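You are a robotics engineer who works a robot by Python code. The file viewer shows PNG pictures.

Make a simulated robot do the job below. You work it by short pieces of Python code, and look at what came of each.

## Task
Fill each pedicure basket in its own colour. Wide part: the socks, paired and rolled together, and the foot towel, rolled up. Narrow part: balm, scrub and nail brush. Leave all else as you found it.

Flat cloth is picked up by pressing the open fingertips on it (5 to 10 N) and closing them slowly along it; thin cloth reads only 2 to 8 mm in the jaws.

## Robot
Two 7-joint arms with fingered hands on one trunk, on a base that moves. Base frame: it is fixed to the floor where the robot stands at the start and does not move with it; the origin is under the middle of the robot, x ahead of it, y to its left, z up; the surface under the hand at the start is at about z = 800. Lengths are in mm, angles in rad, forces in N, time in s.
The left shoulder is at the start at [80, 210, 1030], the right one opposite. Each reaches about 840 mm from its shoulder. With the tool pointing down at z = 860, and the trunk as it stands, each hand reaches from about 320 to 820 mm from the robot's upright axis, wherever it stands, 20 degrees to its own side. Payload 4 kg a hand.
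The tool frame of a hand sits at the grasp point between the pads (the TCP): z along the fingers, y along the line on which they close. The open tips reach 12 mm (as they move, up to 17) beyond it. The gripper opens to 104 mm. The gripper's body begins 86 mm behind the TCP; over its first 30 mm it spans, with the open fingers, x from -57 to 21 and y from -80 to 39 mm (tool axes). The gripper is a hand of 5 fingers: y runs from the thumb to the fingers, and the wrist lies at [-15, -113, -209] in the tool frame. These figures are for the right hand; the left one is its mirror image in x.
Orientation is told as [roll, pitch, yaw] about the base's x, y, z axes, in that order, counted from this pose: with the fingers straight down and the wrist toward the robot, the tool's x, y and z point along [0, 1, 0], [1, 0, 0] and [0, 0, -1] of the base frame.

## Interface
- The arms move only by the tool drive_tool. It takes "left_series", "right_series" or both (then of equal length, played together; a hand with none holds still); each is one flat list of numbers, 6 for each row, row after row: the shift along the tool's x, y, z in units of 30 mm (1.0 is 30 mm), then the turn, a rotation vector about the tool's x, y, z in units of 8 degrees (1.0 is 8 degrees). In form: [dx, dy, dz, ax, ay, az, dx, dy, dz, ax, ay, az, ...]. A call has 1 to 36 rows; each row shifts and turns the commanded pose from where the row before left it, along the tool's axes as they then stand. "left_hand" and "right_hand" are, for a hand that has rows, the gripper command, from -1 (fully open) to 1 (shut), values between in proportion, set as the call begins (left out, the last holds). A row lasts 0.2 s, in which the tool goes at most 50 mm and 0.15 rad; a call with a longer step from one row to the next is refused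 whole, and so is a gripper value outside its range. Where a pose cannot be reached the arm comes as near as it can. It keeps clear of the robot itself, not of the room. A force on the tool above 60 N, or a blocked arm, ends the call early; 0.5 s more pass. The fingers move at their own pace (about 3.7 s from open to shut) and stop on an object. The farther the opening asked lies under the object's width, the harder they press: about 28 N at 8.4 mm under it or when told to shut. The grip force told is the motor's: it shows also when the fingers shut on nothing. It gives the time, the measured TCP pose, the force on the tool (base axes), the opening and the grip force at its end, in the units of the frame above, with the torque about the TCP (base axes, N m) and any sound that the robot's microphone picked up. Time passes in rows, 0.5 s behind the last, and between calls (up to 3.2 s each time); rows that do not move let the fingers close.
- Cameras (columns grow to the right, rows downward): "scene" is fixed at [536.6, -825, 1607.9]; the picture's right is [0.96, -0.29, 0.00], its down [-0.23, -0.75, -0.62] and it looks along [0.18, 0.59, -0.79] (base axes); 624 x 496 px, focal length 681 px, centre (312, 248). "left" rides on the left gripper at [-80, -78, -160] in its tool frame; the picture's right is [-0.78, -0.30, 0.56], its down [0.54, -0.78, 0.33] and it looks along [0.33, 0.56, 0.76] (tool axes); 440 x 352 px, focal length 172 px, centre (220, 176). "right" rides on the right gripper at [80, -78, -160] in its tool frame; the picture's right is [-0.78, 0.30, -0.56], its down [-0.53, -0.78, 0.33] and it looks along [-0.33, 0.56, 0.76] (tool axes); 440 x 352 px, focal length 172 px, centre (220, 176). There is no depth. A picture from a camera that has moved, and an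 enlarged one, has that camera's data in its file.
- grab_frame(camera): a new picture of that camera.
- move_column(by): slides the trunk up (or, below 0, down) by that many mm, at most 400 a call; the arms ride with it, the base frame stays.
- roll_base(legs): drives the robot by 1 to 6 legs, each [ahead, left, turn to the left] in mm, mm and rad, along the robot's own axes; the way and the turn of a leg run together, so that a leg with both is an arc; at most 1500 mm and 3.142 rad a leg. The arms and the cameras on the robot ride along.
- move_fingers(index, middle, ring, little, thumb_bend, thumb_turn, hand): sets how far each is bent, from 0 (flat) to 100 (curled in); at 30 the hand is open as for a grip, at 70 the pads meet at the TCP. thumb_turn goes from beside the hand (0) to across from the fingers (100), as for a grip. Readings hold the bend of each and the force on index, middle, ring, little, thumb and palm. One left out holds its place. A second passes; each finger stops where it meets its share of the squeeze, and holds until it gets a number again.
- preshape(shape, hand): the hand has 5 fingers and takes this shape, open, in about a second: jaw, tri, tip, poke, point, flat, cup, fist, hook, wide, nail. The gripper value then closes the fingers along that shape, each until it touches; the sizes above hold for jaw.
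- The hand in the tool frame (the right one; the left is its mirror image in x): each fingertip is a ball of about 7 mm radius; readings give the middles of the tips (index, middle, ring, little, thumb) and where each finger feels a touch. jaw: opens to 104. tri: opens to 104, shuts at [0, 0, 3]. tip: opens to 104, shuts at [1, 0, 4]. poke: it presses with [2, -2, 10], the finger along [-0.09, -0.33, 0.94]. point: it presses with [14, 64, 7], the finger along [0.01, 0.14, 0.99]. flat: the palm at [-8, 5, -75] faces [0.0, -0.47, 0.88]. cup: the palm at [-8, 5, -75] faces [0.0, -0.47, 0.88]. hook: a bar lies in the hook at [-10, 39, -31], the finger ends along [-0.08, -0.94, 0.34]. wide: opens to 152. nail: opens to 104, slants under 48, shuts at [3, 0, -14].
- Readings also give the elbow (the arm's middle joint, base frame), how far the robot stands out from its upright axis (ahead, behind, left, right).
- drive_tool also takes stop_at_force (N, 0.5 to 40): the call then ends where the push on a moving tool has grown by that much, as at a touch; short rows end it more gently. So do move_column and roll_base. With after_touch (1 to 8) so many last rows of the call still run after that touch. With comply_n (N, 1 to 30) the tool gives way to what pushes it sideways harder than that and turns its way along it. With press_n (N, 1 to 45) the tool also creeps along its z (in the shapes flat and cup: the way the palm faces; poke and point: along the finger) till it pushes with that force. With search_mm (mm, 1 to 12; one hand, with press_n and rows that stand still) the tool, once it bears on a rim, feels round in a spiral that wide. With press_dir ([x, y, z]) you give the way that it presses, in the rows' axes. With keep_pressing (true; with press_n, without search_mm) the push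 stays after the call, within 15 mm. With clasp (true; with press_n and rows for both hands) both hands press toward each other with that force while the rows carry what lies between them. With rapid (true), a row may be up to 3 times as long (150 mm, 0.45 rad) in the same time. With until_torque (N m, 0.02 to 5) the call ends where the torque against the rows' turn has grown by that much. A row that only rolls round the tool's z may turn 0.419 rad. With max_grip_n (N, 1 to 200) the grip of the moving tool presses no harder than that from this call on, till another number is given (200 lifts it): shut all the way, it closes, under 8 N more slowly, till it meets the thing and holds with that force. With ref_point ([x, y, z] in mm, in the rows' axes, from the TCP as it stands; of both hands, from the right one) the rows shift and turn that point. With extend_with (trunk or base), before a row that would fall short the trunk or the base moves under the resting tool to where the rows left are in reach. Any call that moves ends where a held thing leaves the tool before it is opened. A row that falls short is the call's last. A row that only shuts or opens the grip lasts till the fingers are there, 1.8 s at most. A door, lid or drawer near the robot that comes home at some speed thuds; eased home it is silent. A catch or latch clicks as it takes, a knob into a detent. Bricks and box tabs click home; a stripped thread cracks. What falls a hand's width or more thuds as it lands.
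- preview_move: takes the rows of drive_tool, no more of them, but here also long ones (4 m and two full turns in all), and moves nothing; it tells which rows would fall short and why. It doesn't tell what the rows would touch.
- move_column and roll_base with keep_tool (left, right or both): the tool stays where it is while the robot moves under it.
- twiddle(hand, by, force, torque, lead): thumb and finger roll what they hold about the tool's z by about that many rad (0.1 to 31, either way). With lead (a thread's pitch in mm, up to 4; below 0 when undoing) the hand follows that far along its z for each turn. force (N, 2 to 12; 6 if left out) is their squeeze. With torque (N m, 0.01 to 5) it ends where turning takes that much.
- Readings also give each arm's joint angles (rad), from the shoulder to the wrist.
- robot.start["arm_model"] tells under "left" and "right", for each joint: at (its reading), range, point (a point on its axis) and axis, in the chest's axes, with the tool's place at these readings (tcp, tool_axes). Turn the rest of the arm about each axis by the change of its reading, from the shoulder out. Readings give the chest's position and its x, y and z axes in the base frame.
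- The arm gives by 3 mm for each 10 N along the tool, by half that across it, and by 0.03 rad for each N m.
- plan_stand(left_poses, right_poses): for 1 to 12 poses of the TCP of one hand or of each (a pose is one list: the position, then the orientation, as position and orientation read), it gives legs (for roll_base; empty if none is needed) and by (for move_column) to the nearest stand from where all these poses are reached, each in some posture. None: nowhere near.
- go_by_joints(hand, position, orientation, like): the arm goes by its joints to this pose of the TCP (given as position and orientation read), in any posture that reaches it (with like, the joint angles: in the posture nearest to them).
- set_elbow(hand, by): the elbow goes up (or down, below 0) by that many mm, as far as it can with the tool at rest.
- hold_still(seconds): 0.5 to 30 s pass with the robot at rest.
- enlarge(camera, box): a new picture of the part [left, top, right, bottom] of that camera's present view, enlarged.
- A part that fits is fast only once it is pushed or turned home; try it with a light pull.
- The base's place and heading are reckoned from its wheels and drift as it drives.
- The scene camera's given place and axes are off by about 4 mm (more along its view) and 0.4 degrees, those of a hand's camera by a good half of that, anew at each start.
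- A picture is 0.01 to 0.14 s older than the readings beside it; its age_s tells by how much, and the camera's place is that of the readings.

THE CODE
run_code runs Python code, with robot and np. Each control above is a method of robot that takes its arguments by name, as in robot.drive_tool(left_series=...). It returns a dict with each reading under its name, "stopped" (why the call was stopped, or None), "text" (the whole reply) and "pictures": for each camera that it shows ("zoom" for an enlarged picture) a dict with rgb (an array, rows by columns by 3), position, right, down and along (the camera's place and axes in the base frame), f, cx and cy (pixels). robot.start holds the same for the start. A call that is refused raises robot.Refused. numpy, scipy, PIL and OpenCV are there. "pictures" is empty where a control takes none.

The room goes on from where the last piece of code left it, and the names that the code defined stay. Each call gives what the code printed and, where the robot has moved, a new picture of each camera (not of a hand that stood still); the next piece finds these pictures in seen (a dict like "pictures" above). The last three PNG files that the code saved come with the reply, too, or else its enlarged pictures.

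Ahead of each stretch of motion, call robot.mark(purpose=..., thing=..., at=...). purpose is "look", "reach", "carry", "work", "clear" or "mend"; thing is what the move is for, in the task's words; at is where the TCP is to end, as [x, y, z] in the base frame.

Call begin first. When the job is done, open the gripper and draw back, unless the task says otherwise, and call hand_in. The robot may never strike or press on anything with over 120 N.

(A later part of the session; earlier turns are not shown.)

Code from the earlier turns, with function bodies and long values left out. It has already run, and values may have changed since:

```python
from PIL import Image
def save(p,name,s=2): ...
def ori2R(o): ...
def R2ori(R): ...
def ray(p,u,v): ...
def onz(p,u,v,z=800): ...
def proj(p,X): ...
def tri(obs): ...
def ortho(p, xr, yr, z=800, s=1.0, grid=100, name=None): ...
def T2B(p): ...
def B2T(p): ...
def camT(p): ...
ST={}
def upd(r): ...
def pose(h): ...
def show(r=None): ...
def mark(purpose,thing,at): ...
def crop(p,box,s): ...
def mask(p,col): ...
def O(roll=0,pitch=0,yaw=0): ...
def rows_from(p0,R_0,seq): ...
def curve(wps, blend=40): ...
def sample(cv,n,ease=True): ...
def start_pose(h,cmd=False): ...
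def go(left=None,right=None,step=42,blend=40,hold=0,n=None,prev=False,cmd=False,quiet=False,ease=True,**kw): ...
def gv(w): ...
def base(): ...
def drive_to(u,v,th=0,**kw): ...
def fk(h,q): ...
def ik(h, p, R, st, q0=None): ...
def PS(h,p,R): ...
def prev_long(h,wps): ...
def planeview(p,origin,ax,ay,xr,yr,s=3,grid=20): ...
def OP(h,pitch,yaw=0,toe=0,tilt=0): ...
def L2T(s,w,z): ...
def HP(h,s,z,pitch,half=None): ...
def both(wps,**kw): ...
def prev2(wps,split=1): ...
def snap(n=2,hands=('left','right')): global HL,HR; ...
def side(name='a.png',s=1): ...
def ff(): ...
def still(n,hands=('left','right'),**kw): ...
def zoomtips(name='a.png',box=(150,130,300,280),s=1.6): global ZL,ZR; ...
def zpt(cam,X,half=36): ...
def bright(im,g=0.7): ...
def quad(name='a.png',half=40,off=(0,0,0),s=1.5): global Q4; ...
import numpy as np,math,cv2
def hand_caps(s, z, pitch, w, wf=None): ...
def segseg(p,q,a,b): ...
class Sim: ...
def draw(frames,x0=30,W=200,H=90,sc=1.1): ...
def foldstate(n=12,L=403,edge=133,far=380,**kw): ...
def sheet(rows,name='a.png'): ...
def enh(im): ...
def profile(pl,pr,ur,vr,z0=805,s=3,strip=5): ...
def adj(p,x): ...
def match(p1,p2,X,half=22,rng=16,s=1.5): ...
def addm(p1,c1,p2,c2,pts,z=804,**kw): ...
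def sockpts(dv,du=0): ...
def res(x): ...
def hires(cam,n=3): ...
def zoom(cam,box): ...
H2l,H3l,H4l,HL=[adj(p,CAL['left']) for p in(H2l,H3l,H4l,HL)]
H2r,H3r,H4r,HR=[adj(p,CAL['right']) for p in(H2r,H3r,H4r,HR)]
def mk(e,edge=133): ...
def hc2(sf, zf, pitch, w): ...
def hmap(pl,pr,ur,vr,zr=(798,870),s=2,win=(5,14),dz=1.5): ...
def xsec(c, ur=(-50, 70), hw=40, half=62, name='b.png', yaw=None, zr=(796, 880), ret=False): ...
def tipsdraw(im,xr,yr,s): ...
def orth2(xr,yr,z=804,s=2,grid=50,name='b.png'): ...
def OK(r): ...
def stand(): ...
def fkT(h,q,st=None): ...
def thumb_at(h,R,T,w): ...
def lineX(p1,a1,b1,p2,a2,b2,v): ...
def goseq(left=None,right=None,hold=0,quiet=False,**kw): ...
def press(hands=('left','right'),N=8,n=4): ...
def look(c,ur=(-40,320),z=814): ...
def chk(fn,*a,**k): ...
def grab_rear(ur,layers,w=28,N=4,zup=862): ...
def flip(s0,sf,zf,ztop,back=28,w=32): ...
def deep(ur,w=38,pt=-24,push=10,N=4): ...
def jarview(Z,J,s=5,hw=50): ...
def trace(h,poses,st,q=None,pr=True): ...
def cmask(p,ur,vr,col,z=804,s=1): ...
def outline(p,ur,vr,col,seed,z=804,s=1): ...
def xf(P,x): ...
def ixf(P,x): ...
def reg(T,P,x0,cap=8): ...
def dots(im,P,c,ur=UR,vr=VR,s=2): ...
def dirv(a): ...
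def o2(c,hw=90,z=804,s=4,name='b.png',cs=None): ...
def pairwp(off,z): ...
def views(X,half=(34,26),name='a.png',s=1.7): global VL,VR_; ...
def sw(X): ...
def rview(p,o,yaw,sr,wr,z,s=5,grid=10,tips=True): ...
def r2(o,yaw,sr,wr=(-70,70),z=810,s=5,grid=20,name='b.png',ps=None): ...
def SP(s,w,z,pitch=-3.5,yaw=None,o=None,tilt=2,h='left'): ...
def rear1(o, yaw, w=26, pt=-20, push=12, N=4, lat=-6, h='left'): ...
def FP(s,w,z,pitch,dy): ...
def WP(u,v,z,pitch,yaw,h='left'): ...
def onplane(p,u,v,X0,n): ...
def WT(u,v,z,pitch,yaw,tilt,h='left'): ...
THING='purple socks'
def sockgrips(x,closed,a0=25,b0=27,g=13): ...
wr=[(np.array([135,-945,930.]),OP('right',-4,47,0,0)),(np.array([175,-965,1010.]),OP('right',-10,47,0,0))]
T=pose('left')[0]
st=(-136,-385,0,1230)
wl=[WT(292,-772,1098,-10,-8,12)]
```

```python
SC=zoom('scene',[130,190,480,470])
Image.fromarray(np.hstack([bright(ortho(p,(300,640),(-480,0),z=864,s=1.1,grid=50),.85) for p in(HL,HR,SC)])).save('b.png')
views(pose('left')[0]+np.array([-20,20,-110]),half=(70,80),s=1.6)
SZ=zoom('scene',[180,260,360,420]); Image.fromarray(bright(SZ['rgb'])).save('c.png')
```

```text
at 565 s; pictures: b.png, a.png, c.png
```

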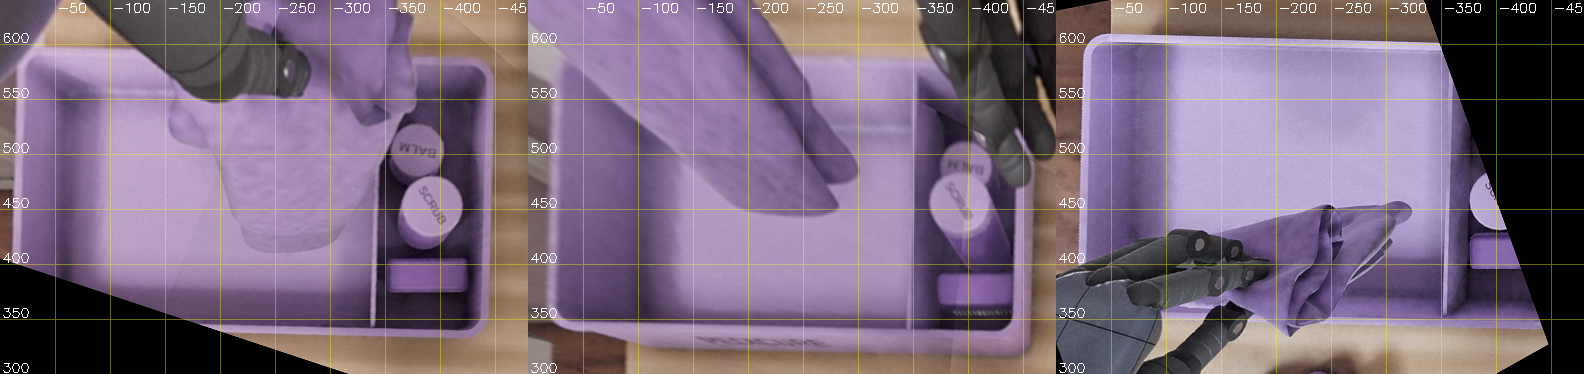

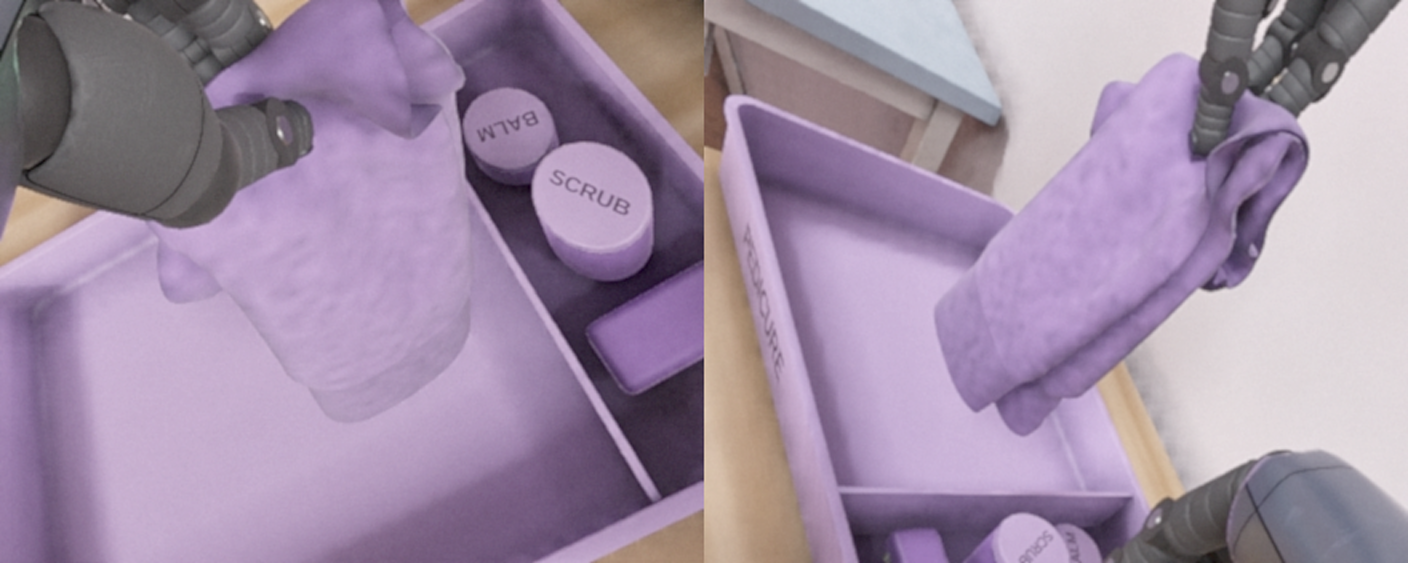

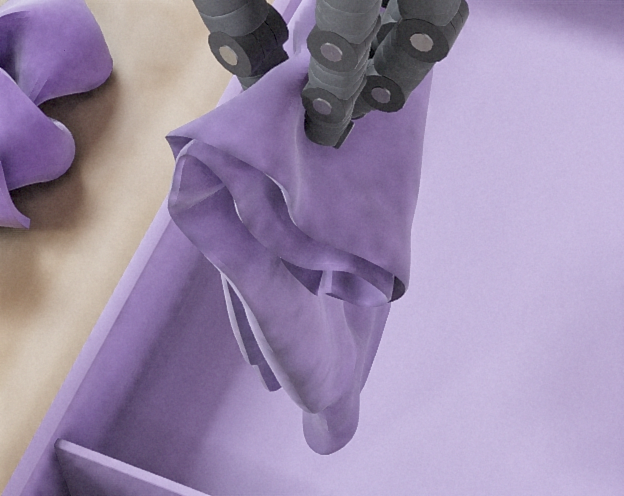

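```python
T=pose('left')[0]
for a,b in (((335,420),(938,315)),((468,335),(975,410))):
    X,e=tri([(VL,a[0]/1.6,a[1]/1.6),(VR_,(b[0]-704)/1.6,b[1]/1.6)]); print('tail',(X-T).round(),np.round(e,1))
S2=dict(SZ); S2['position']=SZ['position']+np.array([-11,6,0])
for nm,a,b in (('front',(402,292),(1225,287)),('tip2',(330,452),(1025,433)),('rear',(170,138),(1213,150)),('idx',(328,140),(1262,95))):
    X,e=tri([(S2,a[0],a[1]),(VR_,(b[0]-704)/1.6,b[1]/1.6)]); print(nm,(X-T).round(),np.round(e,1))
Z=zpt('right',T+np.array([5,-10,-50]),40); Image.fromarray(cv2.resize(bright(Z['rgb']),None,fx=2,fy=2,interpolation=cv2.INTER_CUBIC)).save('a.png')
```

```text
tail [ -38.   68. -194.] [2.9 2.9]
tail [ -33.   -2. -200.] [2.9 2.9]
front [ 29. -32. -49.] [0.8 0.8]
tip2 [  -4.  -25. -194.] [1.4 1.4]
rear [-41. -33.  -1.] [0.8 0.8]
idx [ -3. -13.  11.] [10.9 10.9]
at 565 s; pictures: a.png
```

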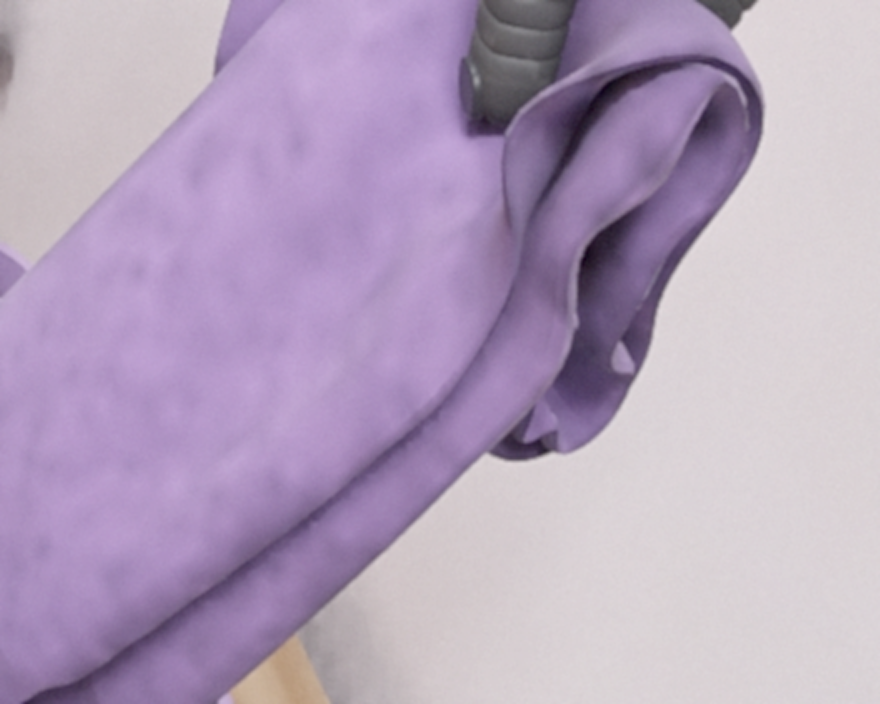

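```python
wl=[WT(560,-245,1075,-10,-6,12),WT(602,-222,1018,-8,-4,12),WT(590,-219,985,-5,-4,11),WT(540,-212,940,2,-4,8),WT(485,-206,902,10,-4,5),WT(450,-204,884,14,-4,4)]
chk(go,left=wl,step=22,blend=16)
mark('carry',THING,np.array([530,-204,845.]))
OK(go(left=wl,step=22,blend=16,hold=1,quiet=True)); show()
def sv(X,name='a.png'):
    global VL,VR_,SZ
    VL=zpt('left',X,62);VR_=zpt('right',X,30);SZ=zpt('scene',X+np.array([11,-6,0]),70)
    Image.fromarray(cv2.resize(bright(np.hstack([VL['rgb'],VR_['rgb'],cv2.resize(SZ['rgb'],(440,352),interpolation=cv2.INTER_AREA)])),None,fx=1.35,fy=1.35,interpolation=cv2.INTER_CUBIC)).save(name)
sv(np.array([490,-195,835.]))
```

```text
left [ 450.2 -204.2  883.6] [-4. 14. -4.] F [-1.7  1.5 -1.2] w 0.0 g 16.3 elb [ 119.  -185.2  983. ] q [-0.02, 0.69, 0.06, 1.26, 0.07, -1.56, -0.07]
right [ 338.8 -500.7 1010.4] [ -0. -10.  48.] F [1.4 1.  1.7] w 27.8 g 0.0 elb [  88.5 -868.1 1257. ] q [1.03, 1.66, -1.75, 1.96, 1.45, -0.56, 0.18]
base [-134.2 -396.6] 0.009 chest z 1226.8 t 569.1
at 569 s; pictures: scene, left, a.png
```

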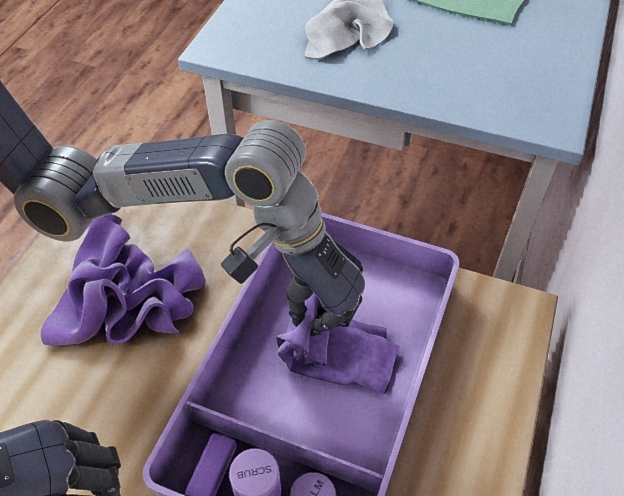

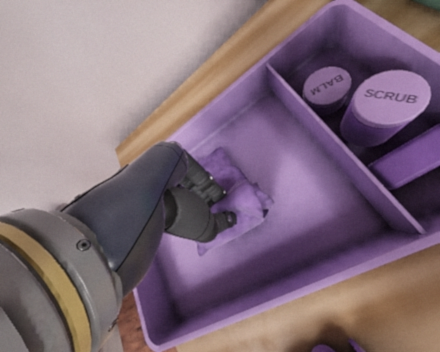

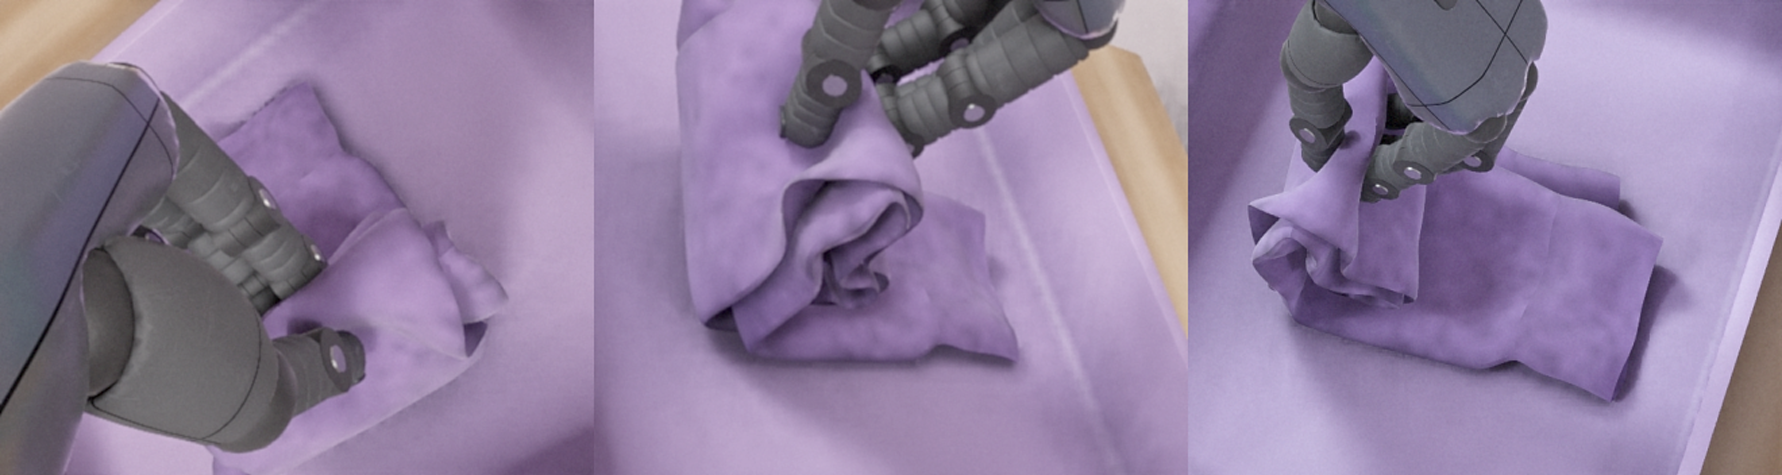

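```python
S2=dict(SZ); S2['position']=SZ['position']+np.array([-11,6,0])
Image.fromarray(np.hstack([bright(ortho(p,(390,610),(-300,-90),z=806,s=2.6,grid=20),.85) for p in(VL,VR_,S2)])).save('b.png')
r=go(left=[WT(480,-204,880,18,-4,3),WT(515,-204,866,24,-4,2),WT(534,-204,848,26,-4,2)],step=18,blend=12,prev=True)
for k in ST:
    if 'left' in k and 'tips' in k: print(k,ST[k])
```

```text
7 rows: every row is in reach
left fingertips at the last pose, as now bent (base frame): [[733.0, -439.0, 843.0], [742.0, -428.0, 843.0], [751.0, -415.0, 847.0], [766.0, -407.0, 857.0], [722.0, -426.0, 851.0]]
left_fingertips [[-2.1, 4.2, 4.3], [11.7, 4.1, 4.0], [28.3, 0.8, -0.1], [42.8, 2.1, -12.2], [0.1, -13.4, 3.7]]
at 569 s; pictures: scene, b.png
```

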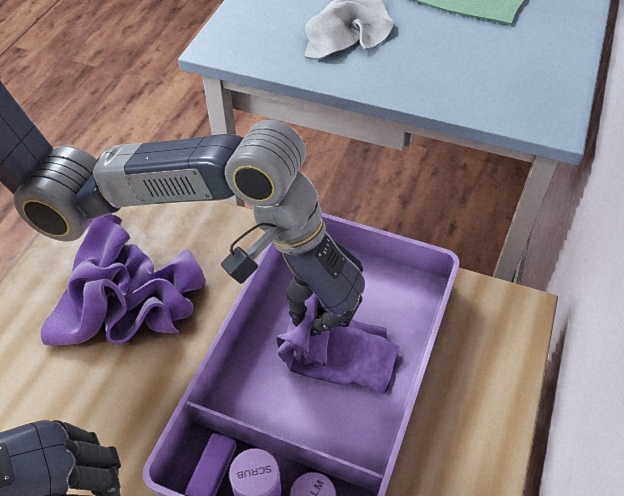

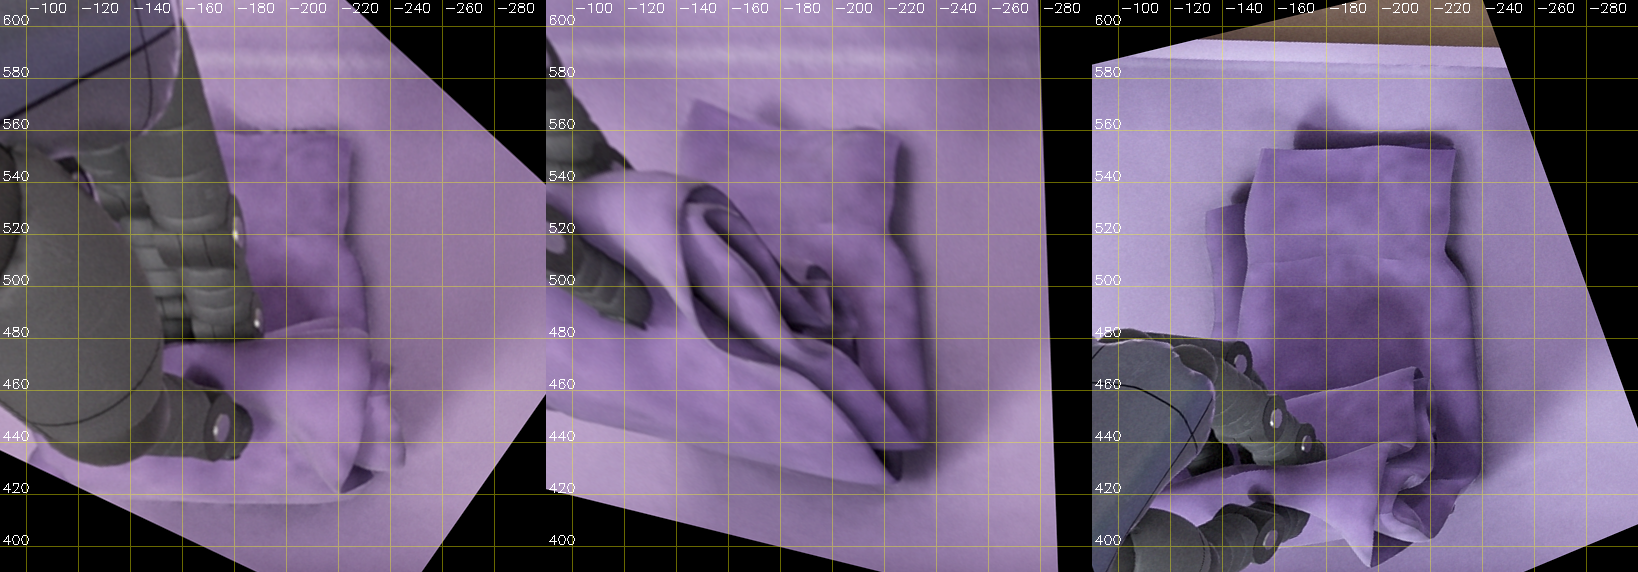

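```python
wl=[WT(428,-203,885,28,-4,3)]
chk(go,left=wl,step=14)
mark('work',THING,np.array([530,-204,845.]))
OK(go(left=wl,step=16,hold=1,quiet=True)); show()
sv(np.array([470,-195,835.]))
```

```text
left [ 428.2 -203.   885.6] [-3. 28. -4.] F [-1.  -0.1 -1.8] w 0.0 g 15.9 elb [ 146.8 -185.6 1006. ] q [-0.02, 0.81, 0.04, 1.1, 0.03, -1.75, -0.06]
right [ 338.6 -500.7 1010.4] [ -0. -10.  48.] F [1.4 1.1 1.7] w 27.8 g 0.0 elb [  88.5 -868.1 1257. ] q [1.03, 1.66, -1.75, 1.96, 1.45, -0.56, 0.18]
base [-134.2 -396.6] 0.009 chest z 1226.8 t 571.0
at 571 s; pictures: scene, left, a.png
```

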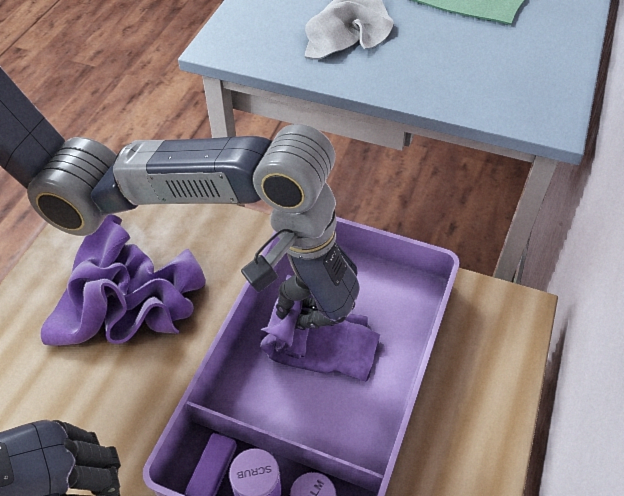

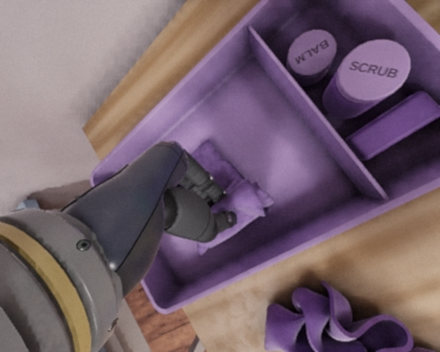

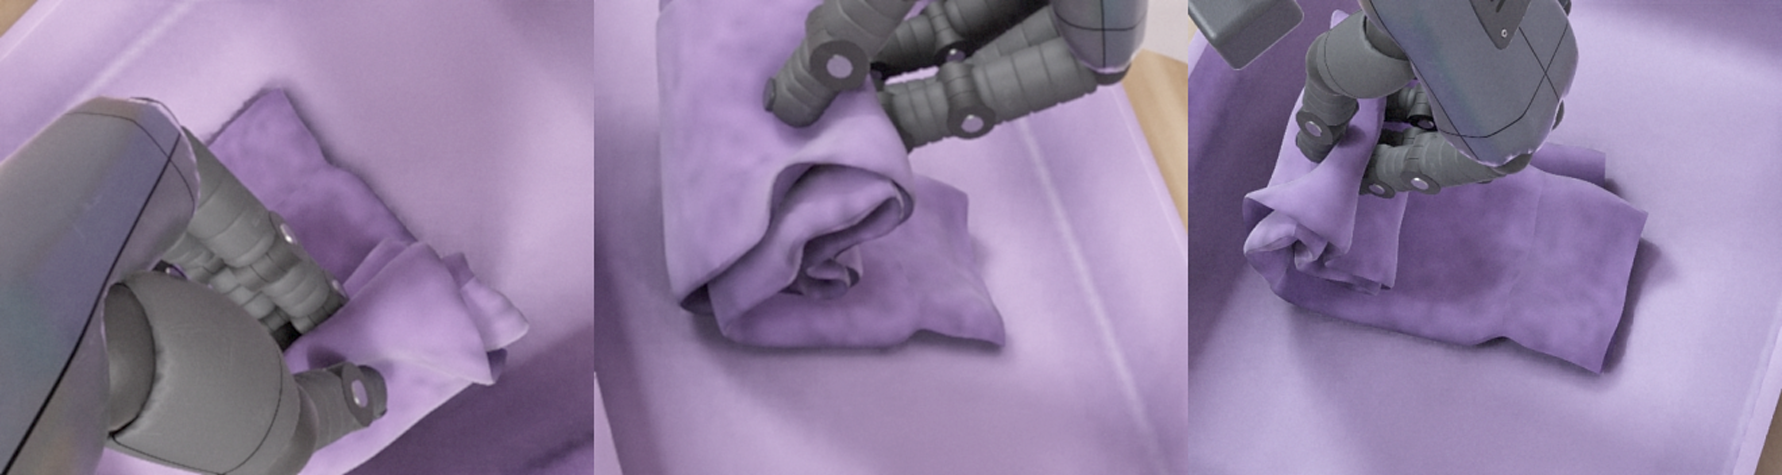

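```python
wl=[WT(436,-203,868,28,-4,3),WT(468,-203,866,27,-4,2),WT(500,-203,858,26,-4,2),WT(524,-203,846,25,-4,2)]
chk(go,left=wl,step=16,blend=10)
mark('work',THING,wl[-1][0])
OK(go(left=wl,step=16,blend=10,hold=1,quiet=True)); show()
sv(np.array([500,-195,830.]))
S2=dict(SZ); S2['position']=SZ['position']+np.array([-11,6,0])
Image.fromarray(np.hstack([bright(ortho(p,(390,610),(-300,-90),z=810,s=2.6,grid=20),.85) for p in(VL,VR_,S2)])).save('b.png')
```

```text
left [ 524.3 -203.1  844.9] [-2. 25. -4.] F [-1.2 -0.3 -1.2] w 0.0 g 15.9 elb [ 209.2 -184.  1086. ] q [-0.01, 1.15, 0.02, 0.35, 0.02, -1.29, -0.07]
right [ 338.6 -500.7 1010.5] [ -0. -10.  48.] F [1.4 1.1 1.7] w 27.8 g 0.0 elb [  88.5 -868.1 1257. ] q [1.03, 1.66, -1.75, 1.96, 1.45, -0.56, 0.18]
base [-134.2 -396.6] 0.009 chest z 1226.9 t 573.7
at 574 s; pictures: scene, left, a.png, b.png
```

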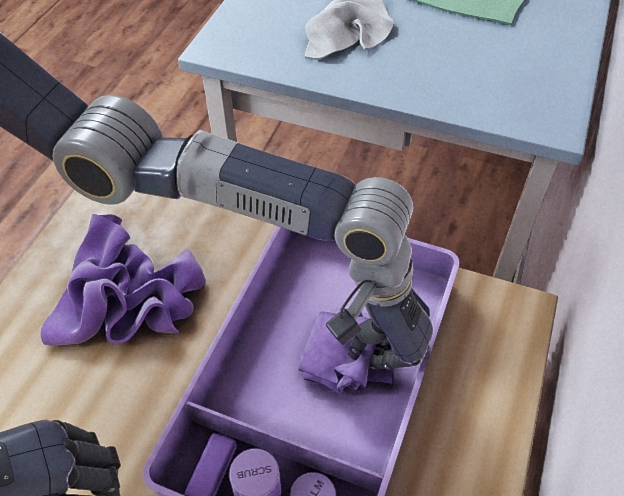

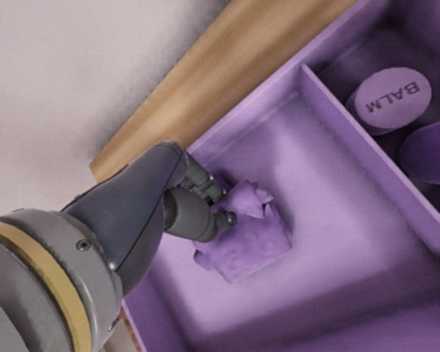

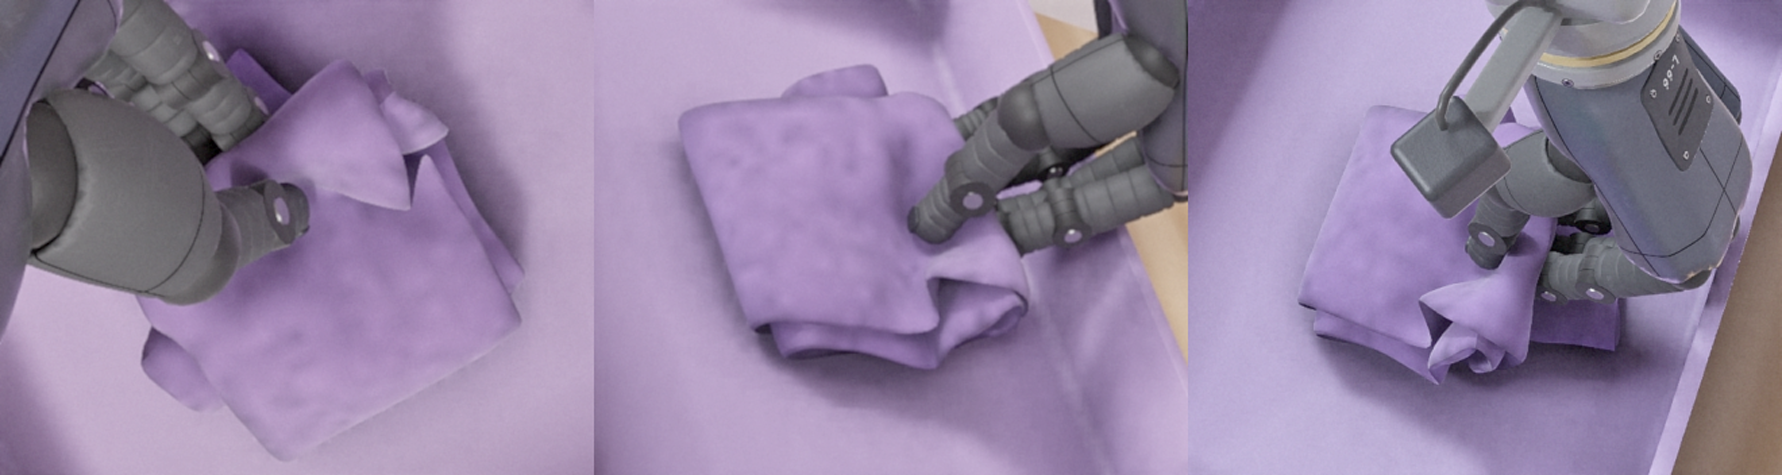

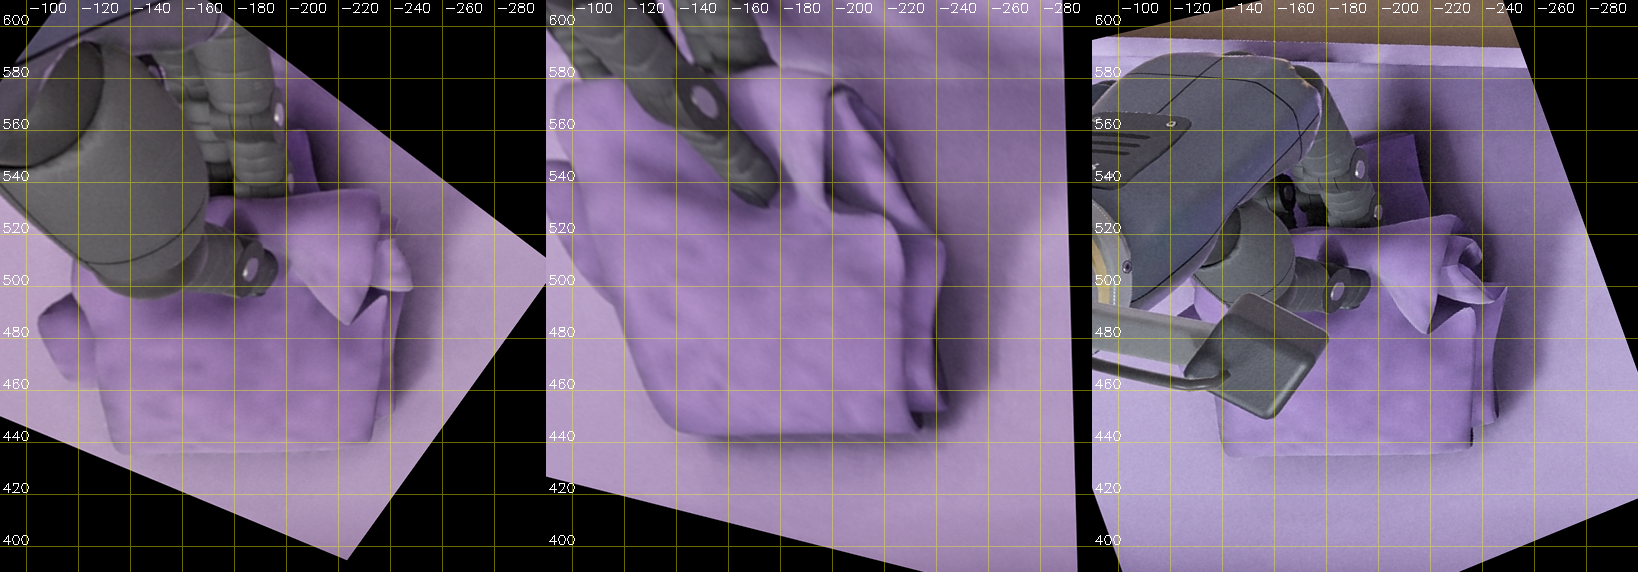

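```python
wl=[WT(535,-203,843,14,-4,2)]
mark('carry',THING,wl[-1][0])
OK(go(left=wl,step=14,quiet=True,stop_at_force=8))
mark('clear',THING,np.array([500,-203,930.]))
r=go(left=[WT(536,-203,845,14,-4,2)],n=1,hold=3,left_hand=gv(22),quiet=True); print(ST['left_wrist_force'])
r=go(left=[WT(543,-203,866,12,-4,2),WT(535,-203,900,4,-4,2),WT(500,-203,935,-6,-4,2)],step=22,blend=10,hold=1,quiet=True); show()
sv(np.array([505,-195,825.]))
S2=dict(SZ); S2['position']=SZ['position']+np.array([-11,6,0])
Image.fromarray(np.hstack([bright(ortho(p,(390,610),(-300,-90),z=815,s=2.6,grid=20),.85) for p in(VL,VR_,S2)])).save('b.png')
```

```text
[-3.0, 0.4, 0.0]
STOPPED stopped in row 5 (left hand): the held thing left the tool; the commanded pose is now the measured one
left [ 531.2 -203.   903.1] [-2.  3. -4.] F [-0.7  1.1 -0.3] w 23.7 g 0.1 elb [ 149.  -185.2 1008. ] q [-0.01, 0.82, 0.04, 1.06, 0.05, -1.3, -0.09]
right [ 338.8 -500.7 1010.4] [ -0. -10.  48.] F [1.7 1.4 1.5] w 27.8 g 0.0 elb [  88.5 -868.1 1257. ] q [1.03, 1.66, -1.75, 1.96, 1.45, -0.56, 0.18]
base [-134.2 -396.6] 0.009 chest z 1226.8 t 578.3
at 579 s; pictures: scene, left, a.png, b.png
```

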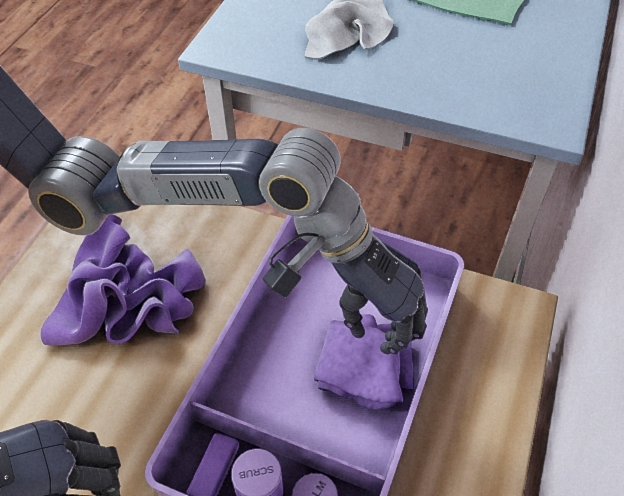

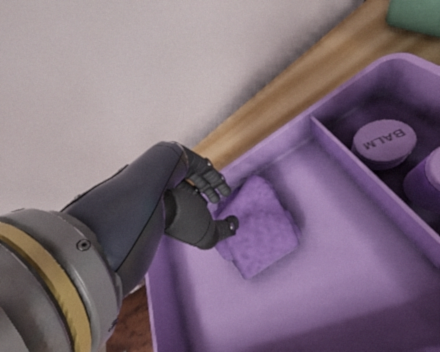

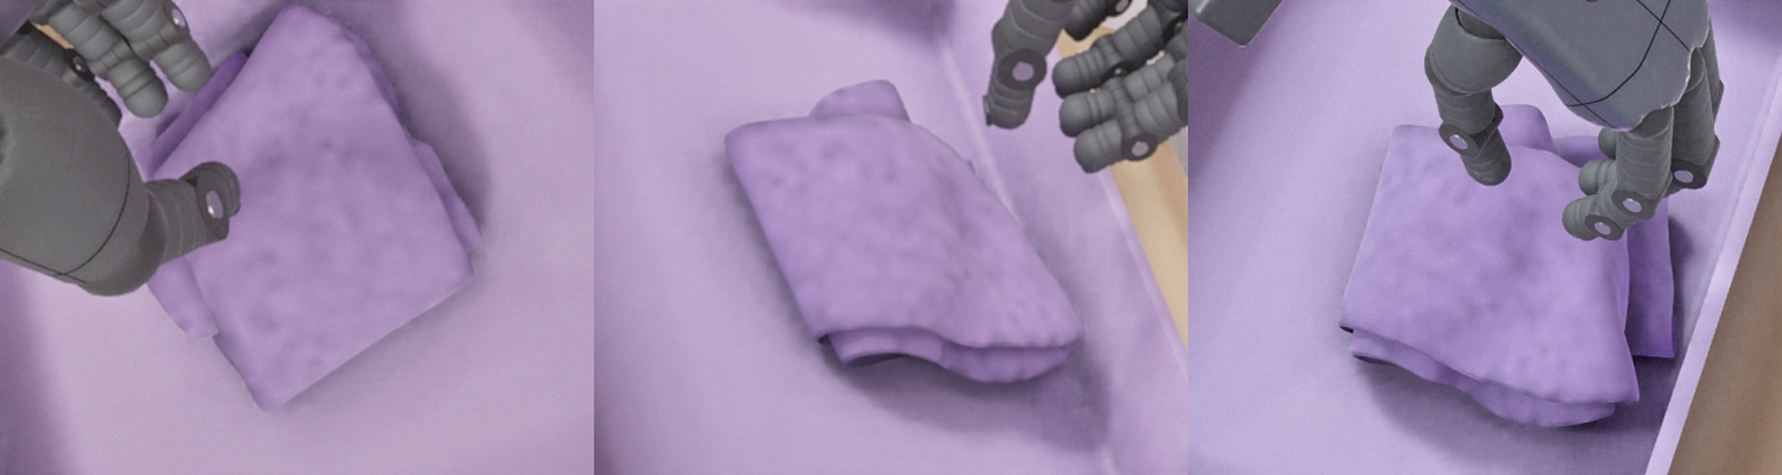

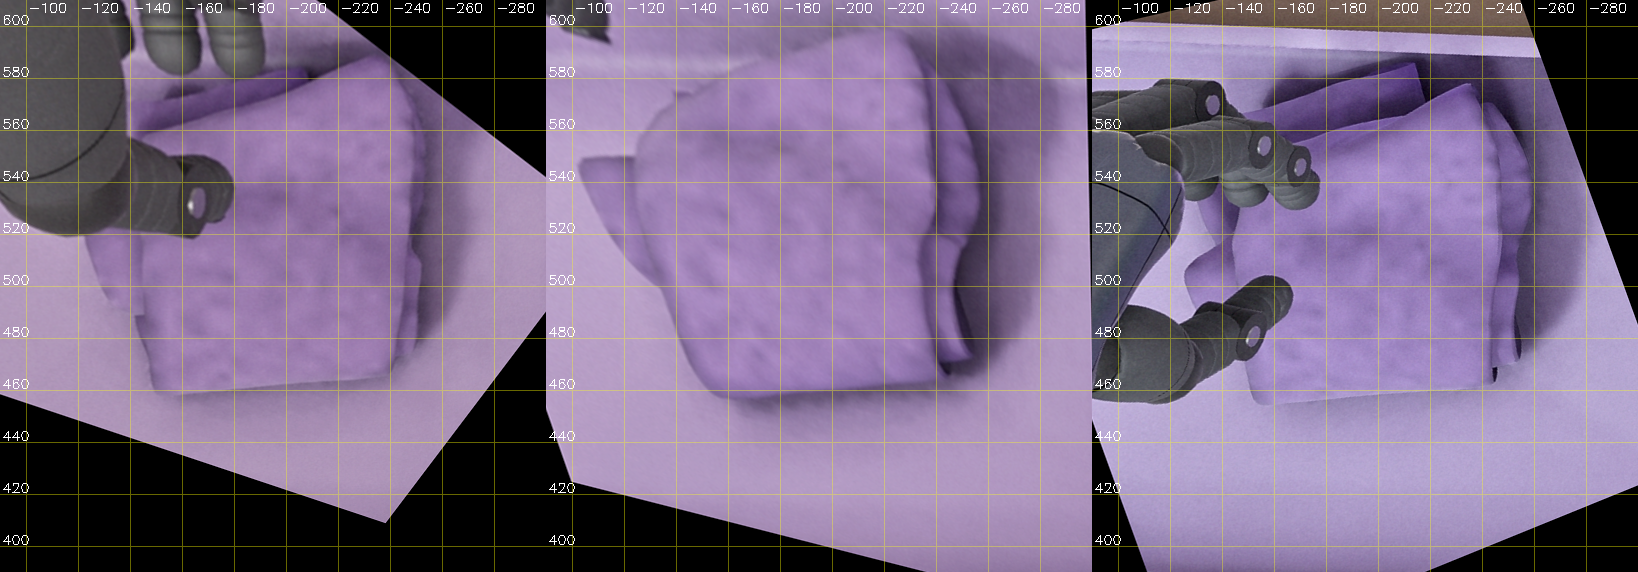

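```python
print({k:v for k,v in ST.items() if 'stand' in k or 'out' in k or 'base' in k})
print(B2T(np.array([0,0,0.])))
st=(-330,-300,0,1230)
ql=trace('left',[WT(140,-120,950,0,-10,2),WT(100,-120,820,0,-10,2),WT(250,-120,820,0,-10,2),WT(250,-190,1230,-20,-10,2)],st)
qr=trace('right',[WT(150,-300,950,0,10,2,'right'),WT(120,-300,820,0,10,2,'right'),WT(250,-250,820,0,10,2,'right'),WT(250,-410,1230,-20,10,2,'right')],st)
```

```text
{'stands out': [730.0, 270.0, 280.0, 550.0], "left joints allow a turn about the tool's z of": [1.222, -1.571], "right joints allow a turn about the tool's z of": [0.0, 0.0], 'left hand out of reach, approached as far as the arm can': 'row 1'}
[-313.8 -292.4    0. ]
left [ 140. -120.  950.] [ -2.   0. -10.] e 0.0 [-0.   0.3  0.1  2.   0.1 -1.7 -0.1] elb [-175.  -90.  939.]
left [ 100. -120.  820.] [ -2.   0. -10.] e 0.0 [-0.  -0.1  0.   1.9  0.2 -1.2 -0.2] elb [-294.  -89.  932.]
left [ 250. -120.  820.] [ -2.   0. -10.] e 0.0 [-0.   0.4  0.   1.4  0.1 -1.1 -0.2] elb [-149.  -89.  947.]
left [ 250. -190. 1230.] [ -2. -20. -10.] e 0.0 [-0.1  1.2 -0.   1.7  0.1 -1.9  0. ] elb [  13. -127. 1093.]
right [ 150. -300.  950.] [ 2.  0. 10.] e 0.0 [ 0.4  1.4 -1.8  1.8  0.8 -1.2  1.4] elb [  17. -639. 1199.]
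right [ 120. -300.  820.] [ 2.  0. 10.] e 0.0 [ 0.4  1.2 -2.   1.7  0.4 -1.1  1.6] elb [   2. -627. 1122.]
right [ 250. -250.  820.] [ 2.  0. 10.] e 0.0 [ 0.1  1.2 -1.8  1.1  0.7 -0.9  1.3] elb [  30. -551. 1134.]
right [ 250. -410. 1230.] [  2. -20.  10.] e 0.0 [ 0.7  1.8 -1.2  1.7  1.1 -1.2  0.9] elb [ -44. -718. 1284.]
at 579 s; pictures: none, as the robot has not moved
```

```python
THING='purple foot towel'
d=np.array([-320+134.2,-300+396.6,0])
hl=np.array([120,-125,945.]); hr=np.array([135,-305,945.])
wl=[WT(490,-208,935,0,-6,2),WT(*(hl-d),0,-8,2)]
wr=[WT(*(hr-d),0,12,2,'right')]
chk(go,left=wl,right=wr,step=34,blend=30)
mark('reach',THING,hl)
OK(go(left=wl,right=wr,step=34,blend=30,left_hand=gv(36),right_hand=gv(36),quiet=True))
drive_to(-320,-300,0)
snap(3); side(s=0.9)
```

```text
left [ 114.6 -124.3  945.1] [-2.  0. -8.] F [-1.4 -0.3  1. ] w 37.4 g 0.1 elb [-197.8  -88.5  931. ] q [-0.04, 0.23, 0.04, 2.11, 0.11, -1.7, -0.09]
right [ 128.9 -304.5  945.2] [ 2. -0. 12.] F [0.5 0.1 1.4] w 34.7 g 0.1 elb [  17.4 -649.2 1188. ] q [0.44, 1.43, -1.76, 1.91, 0.73, -1.27, 1.44]
base [-326.8 -295.3] 0.007 chest z 1227.2 t 583.5
at 584 s; pictures: scene, right, left
```

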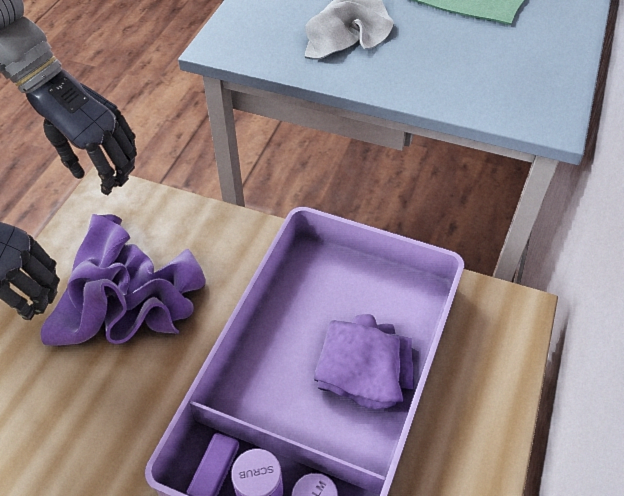

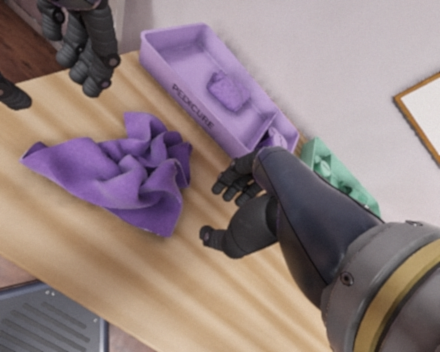

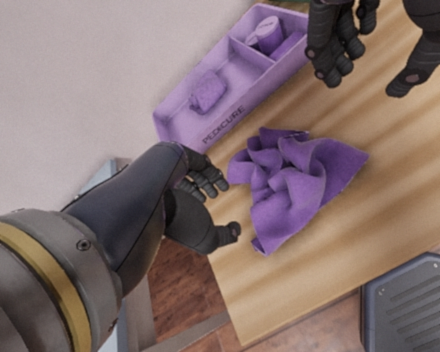

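```python
TL=zoom('left',[212,115,382,265]); TR=zoom('right',[15,100,205,250])
for nm,p in (('a.png',TL),('b.png',TR)):
    Image.fromarray(cv2.resize(bright(p['rgb']),None,fx=2.6,fy=2.6,interpolation=cv2.INTER_CUBIC)).save(nm); print(p['rgb'].shape,p['position'].round())
Image.fromarray(np.hstack([bright(ortho(p,(40,320),(-350,-50),z=806,s=2.6,grid=20),.85) for p in(TL,TR)])).save('c.png')
```

```text
(352, 440, 3) [  25. -185. 1106.]
(352, 440, 3) [  38. -249. 1106.]
at 584 s; pictures: a.png, b.png, c.png
```

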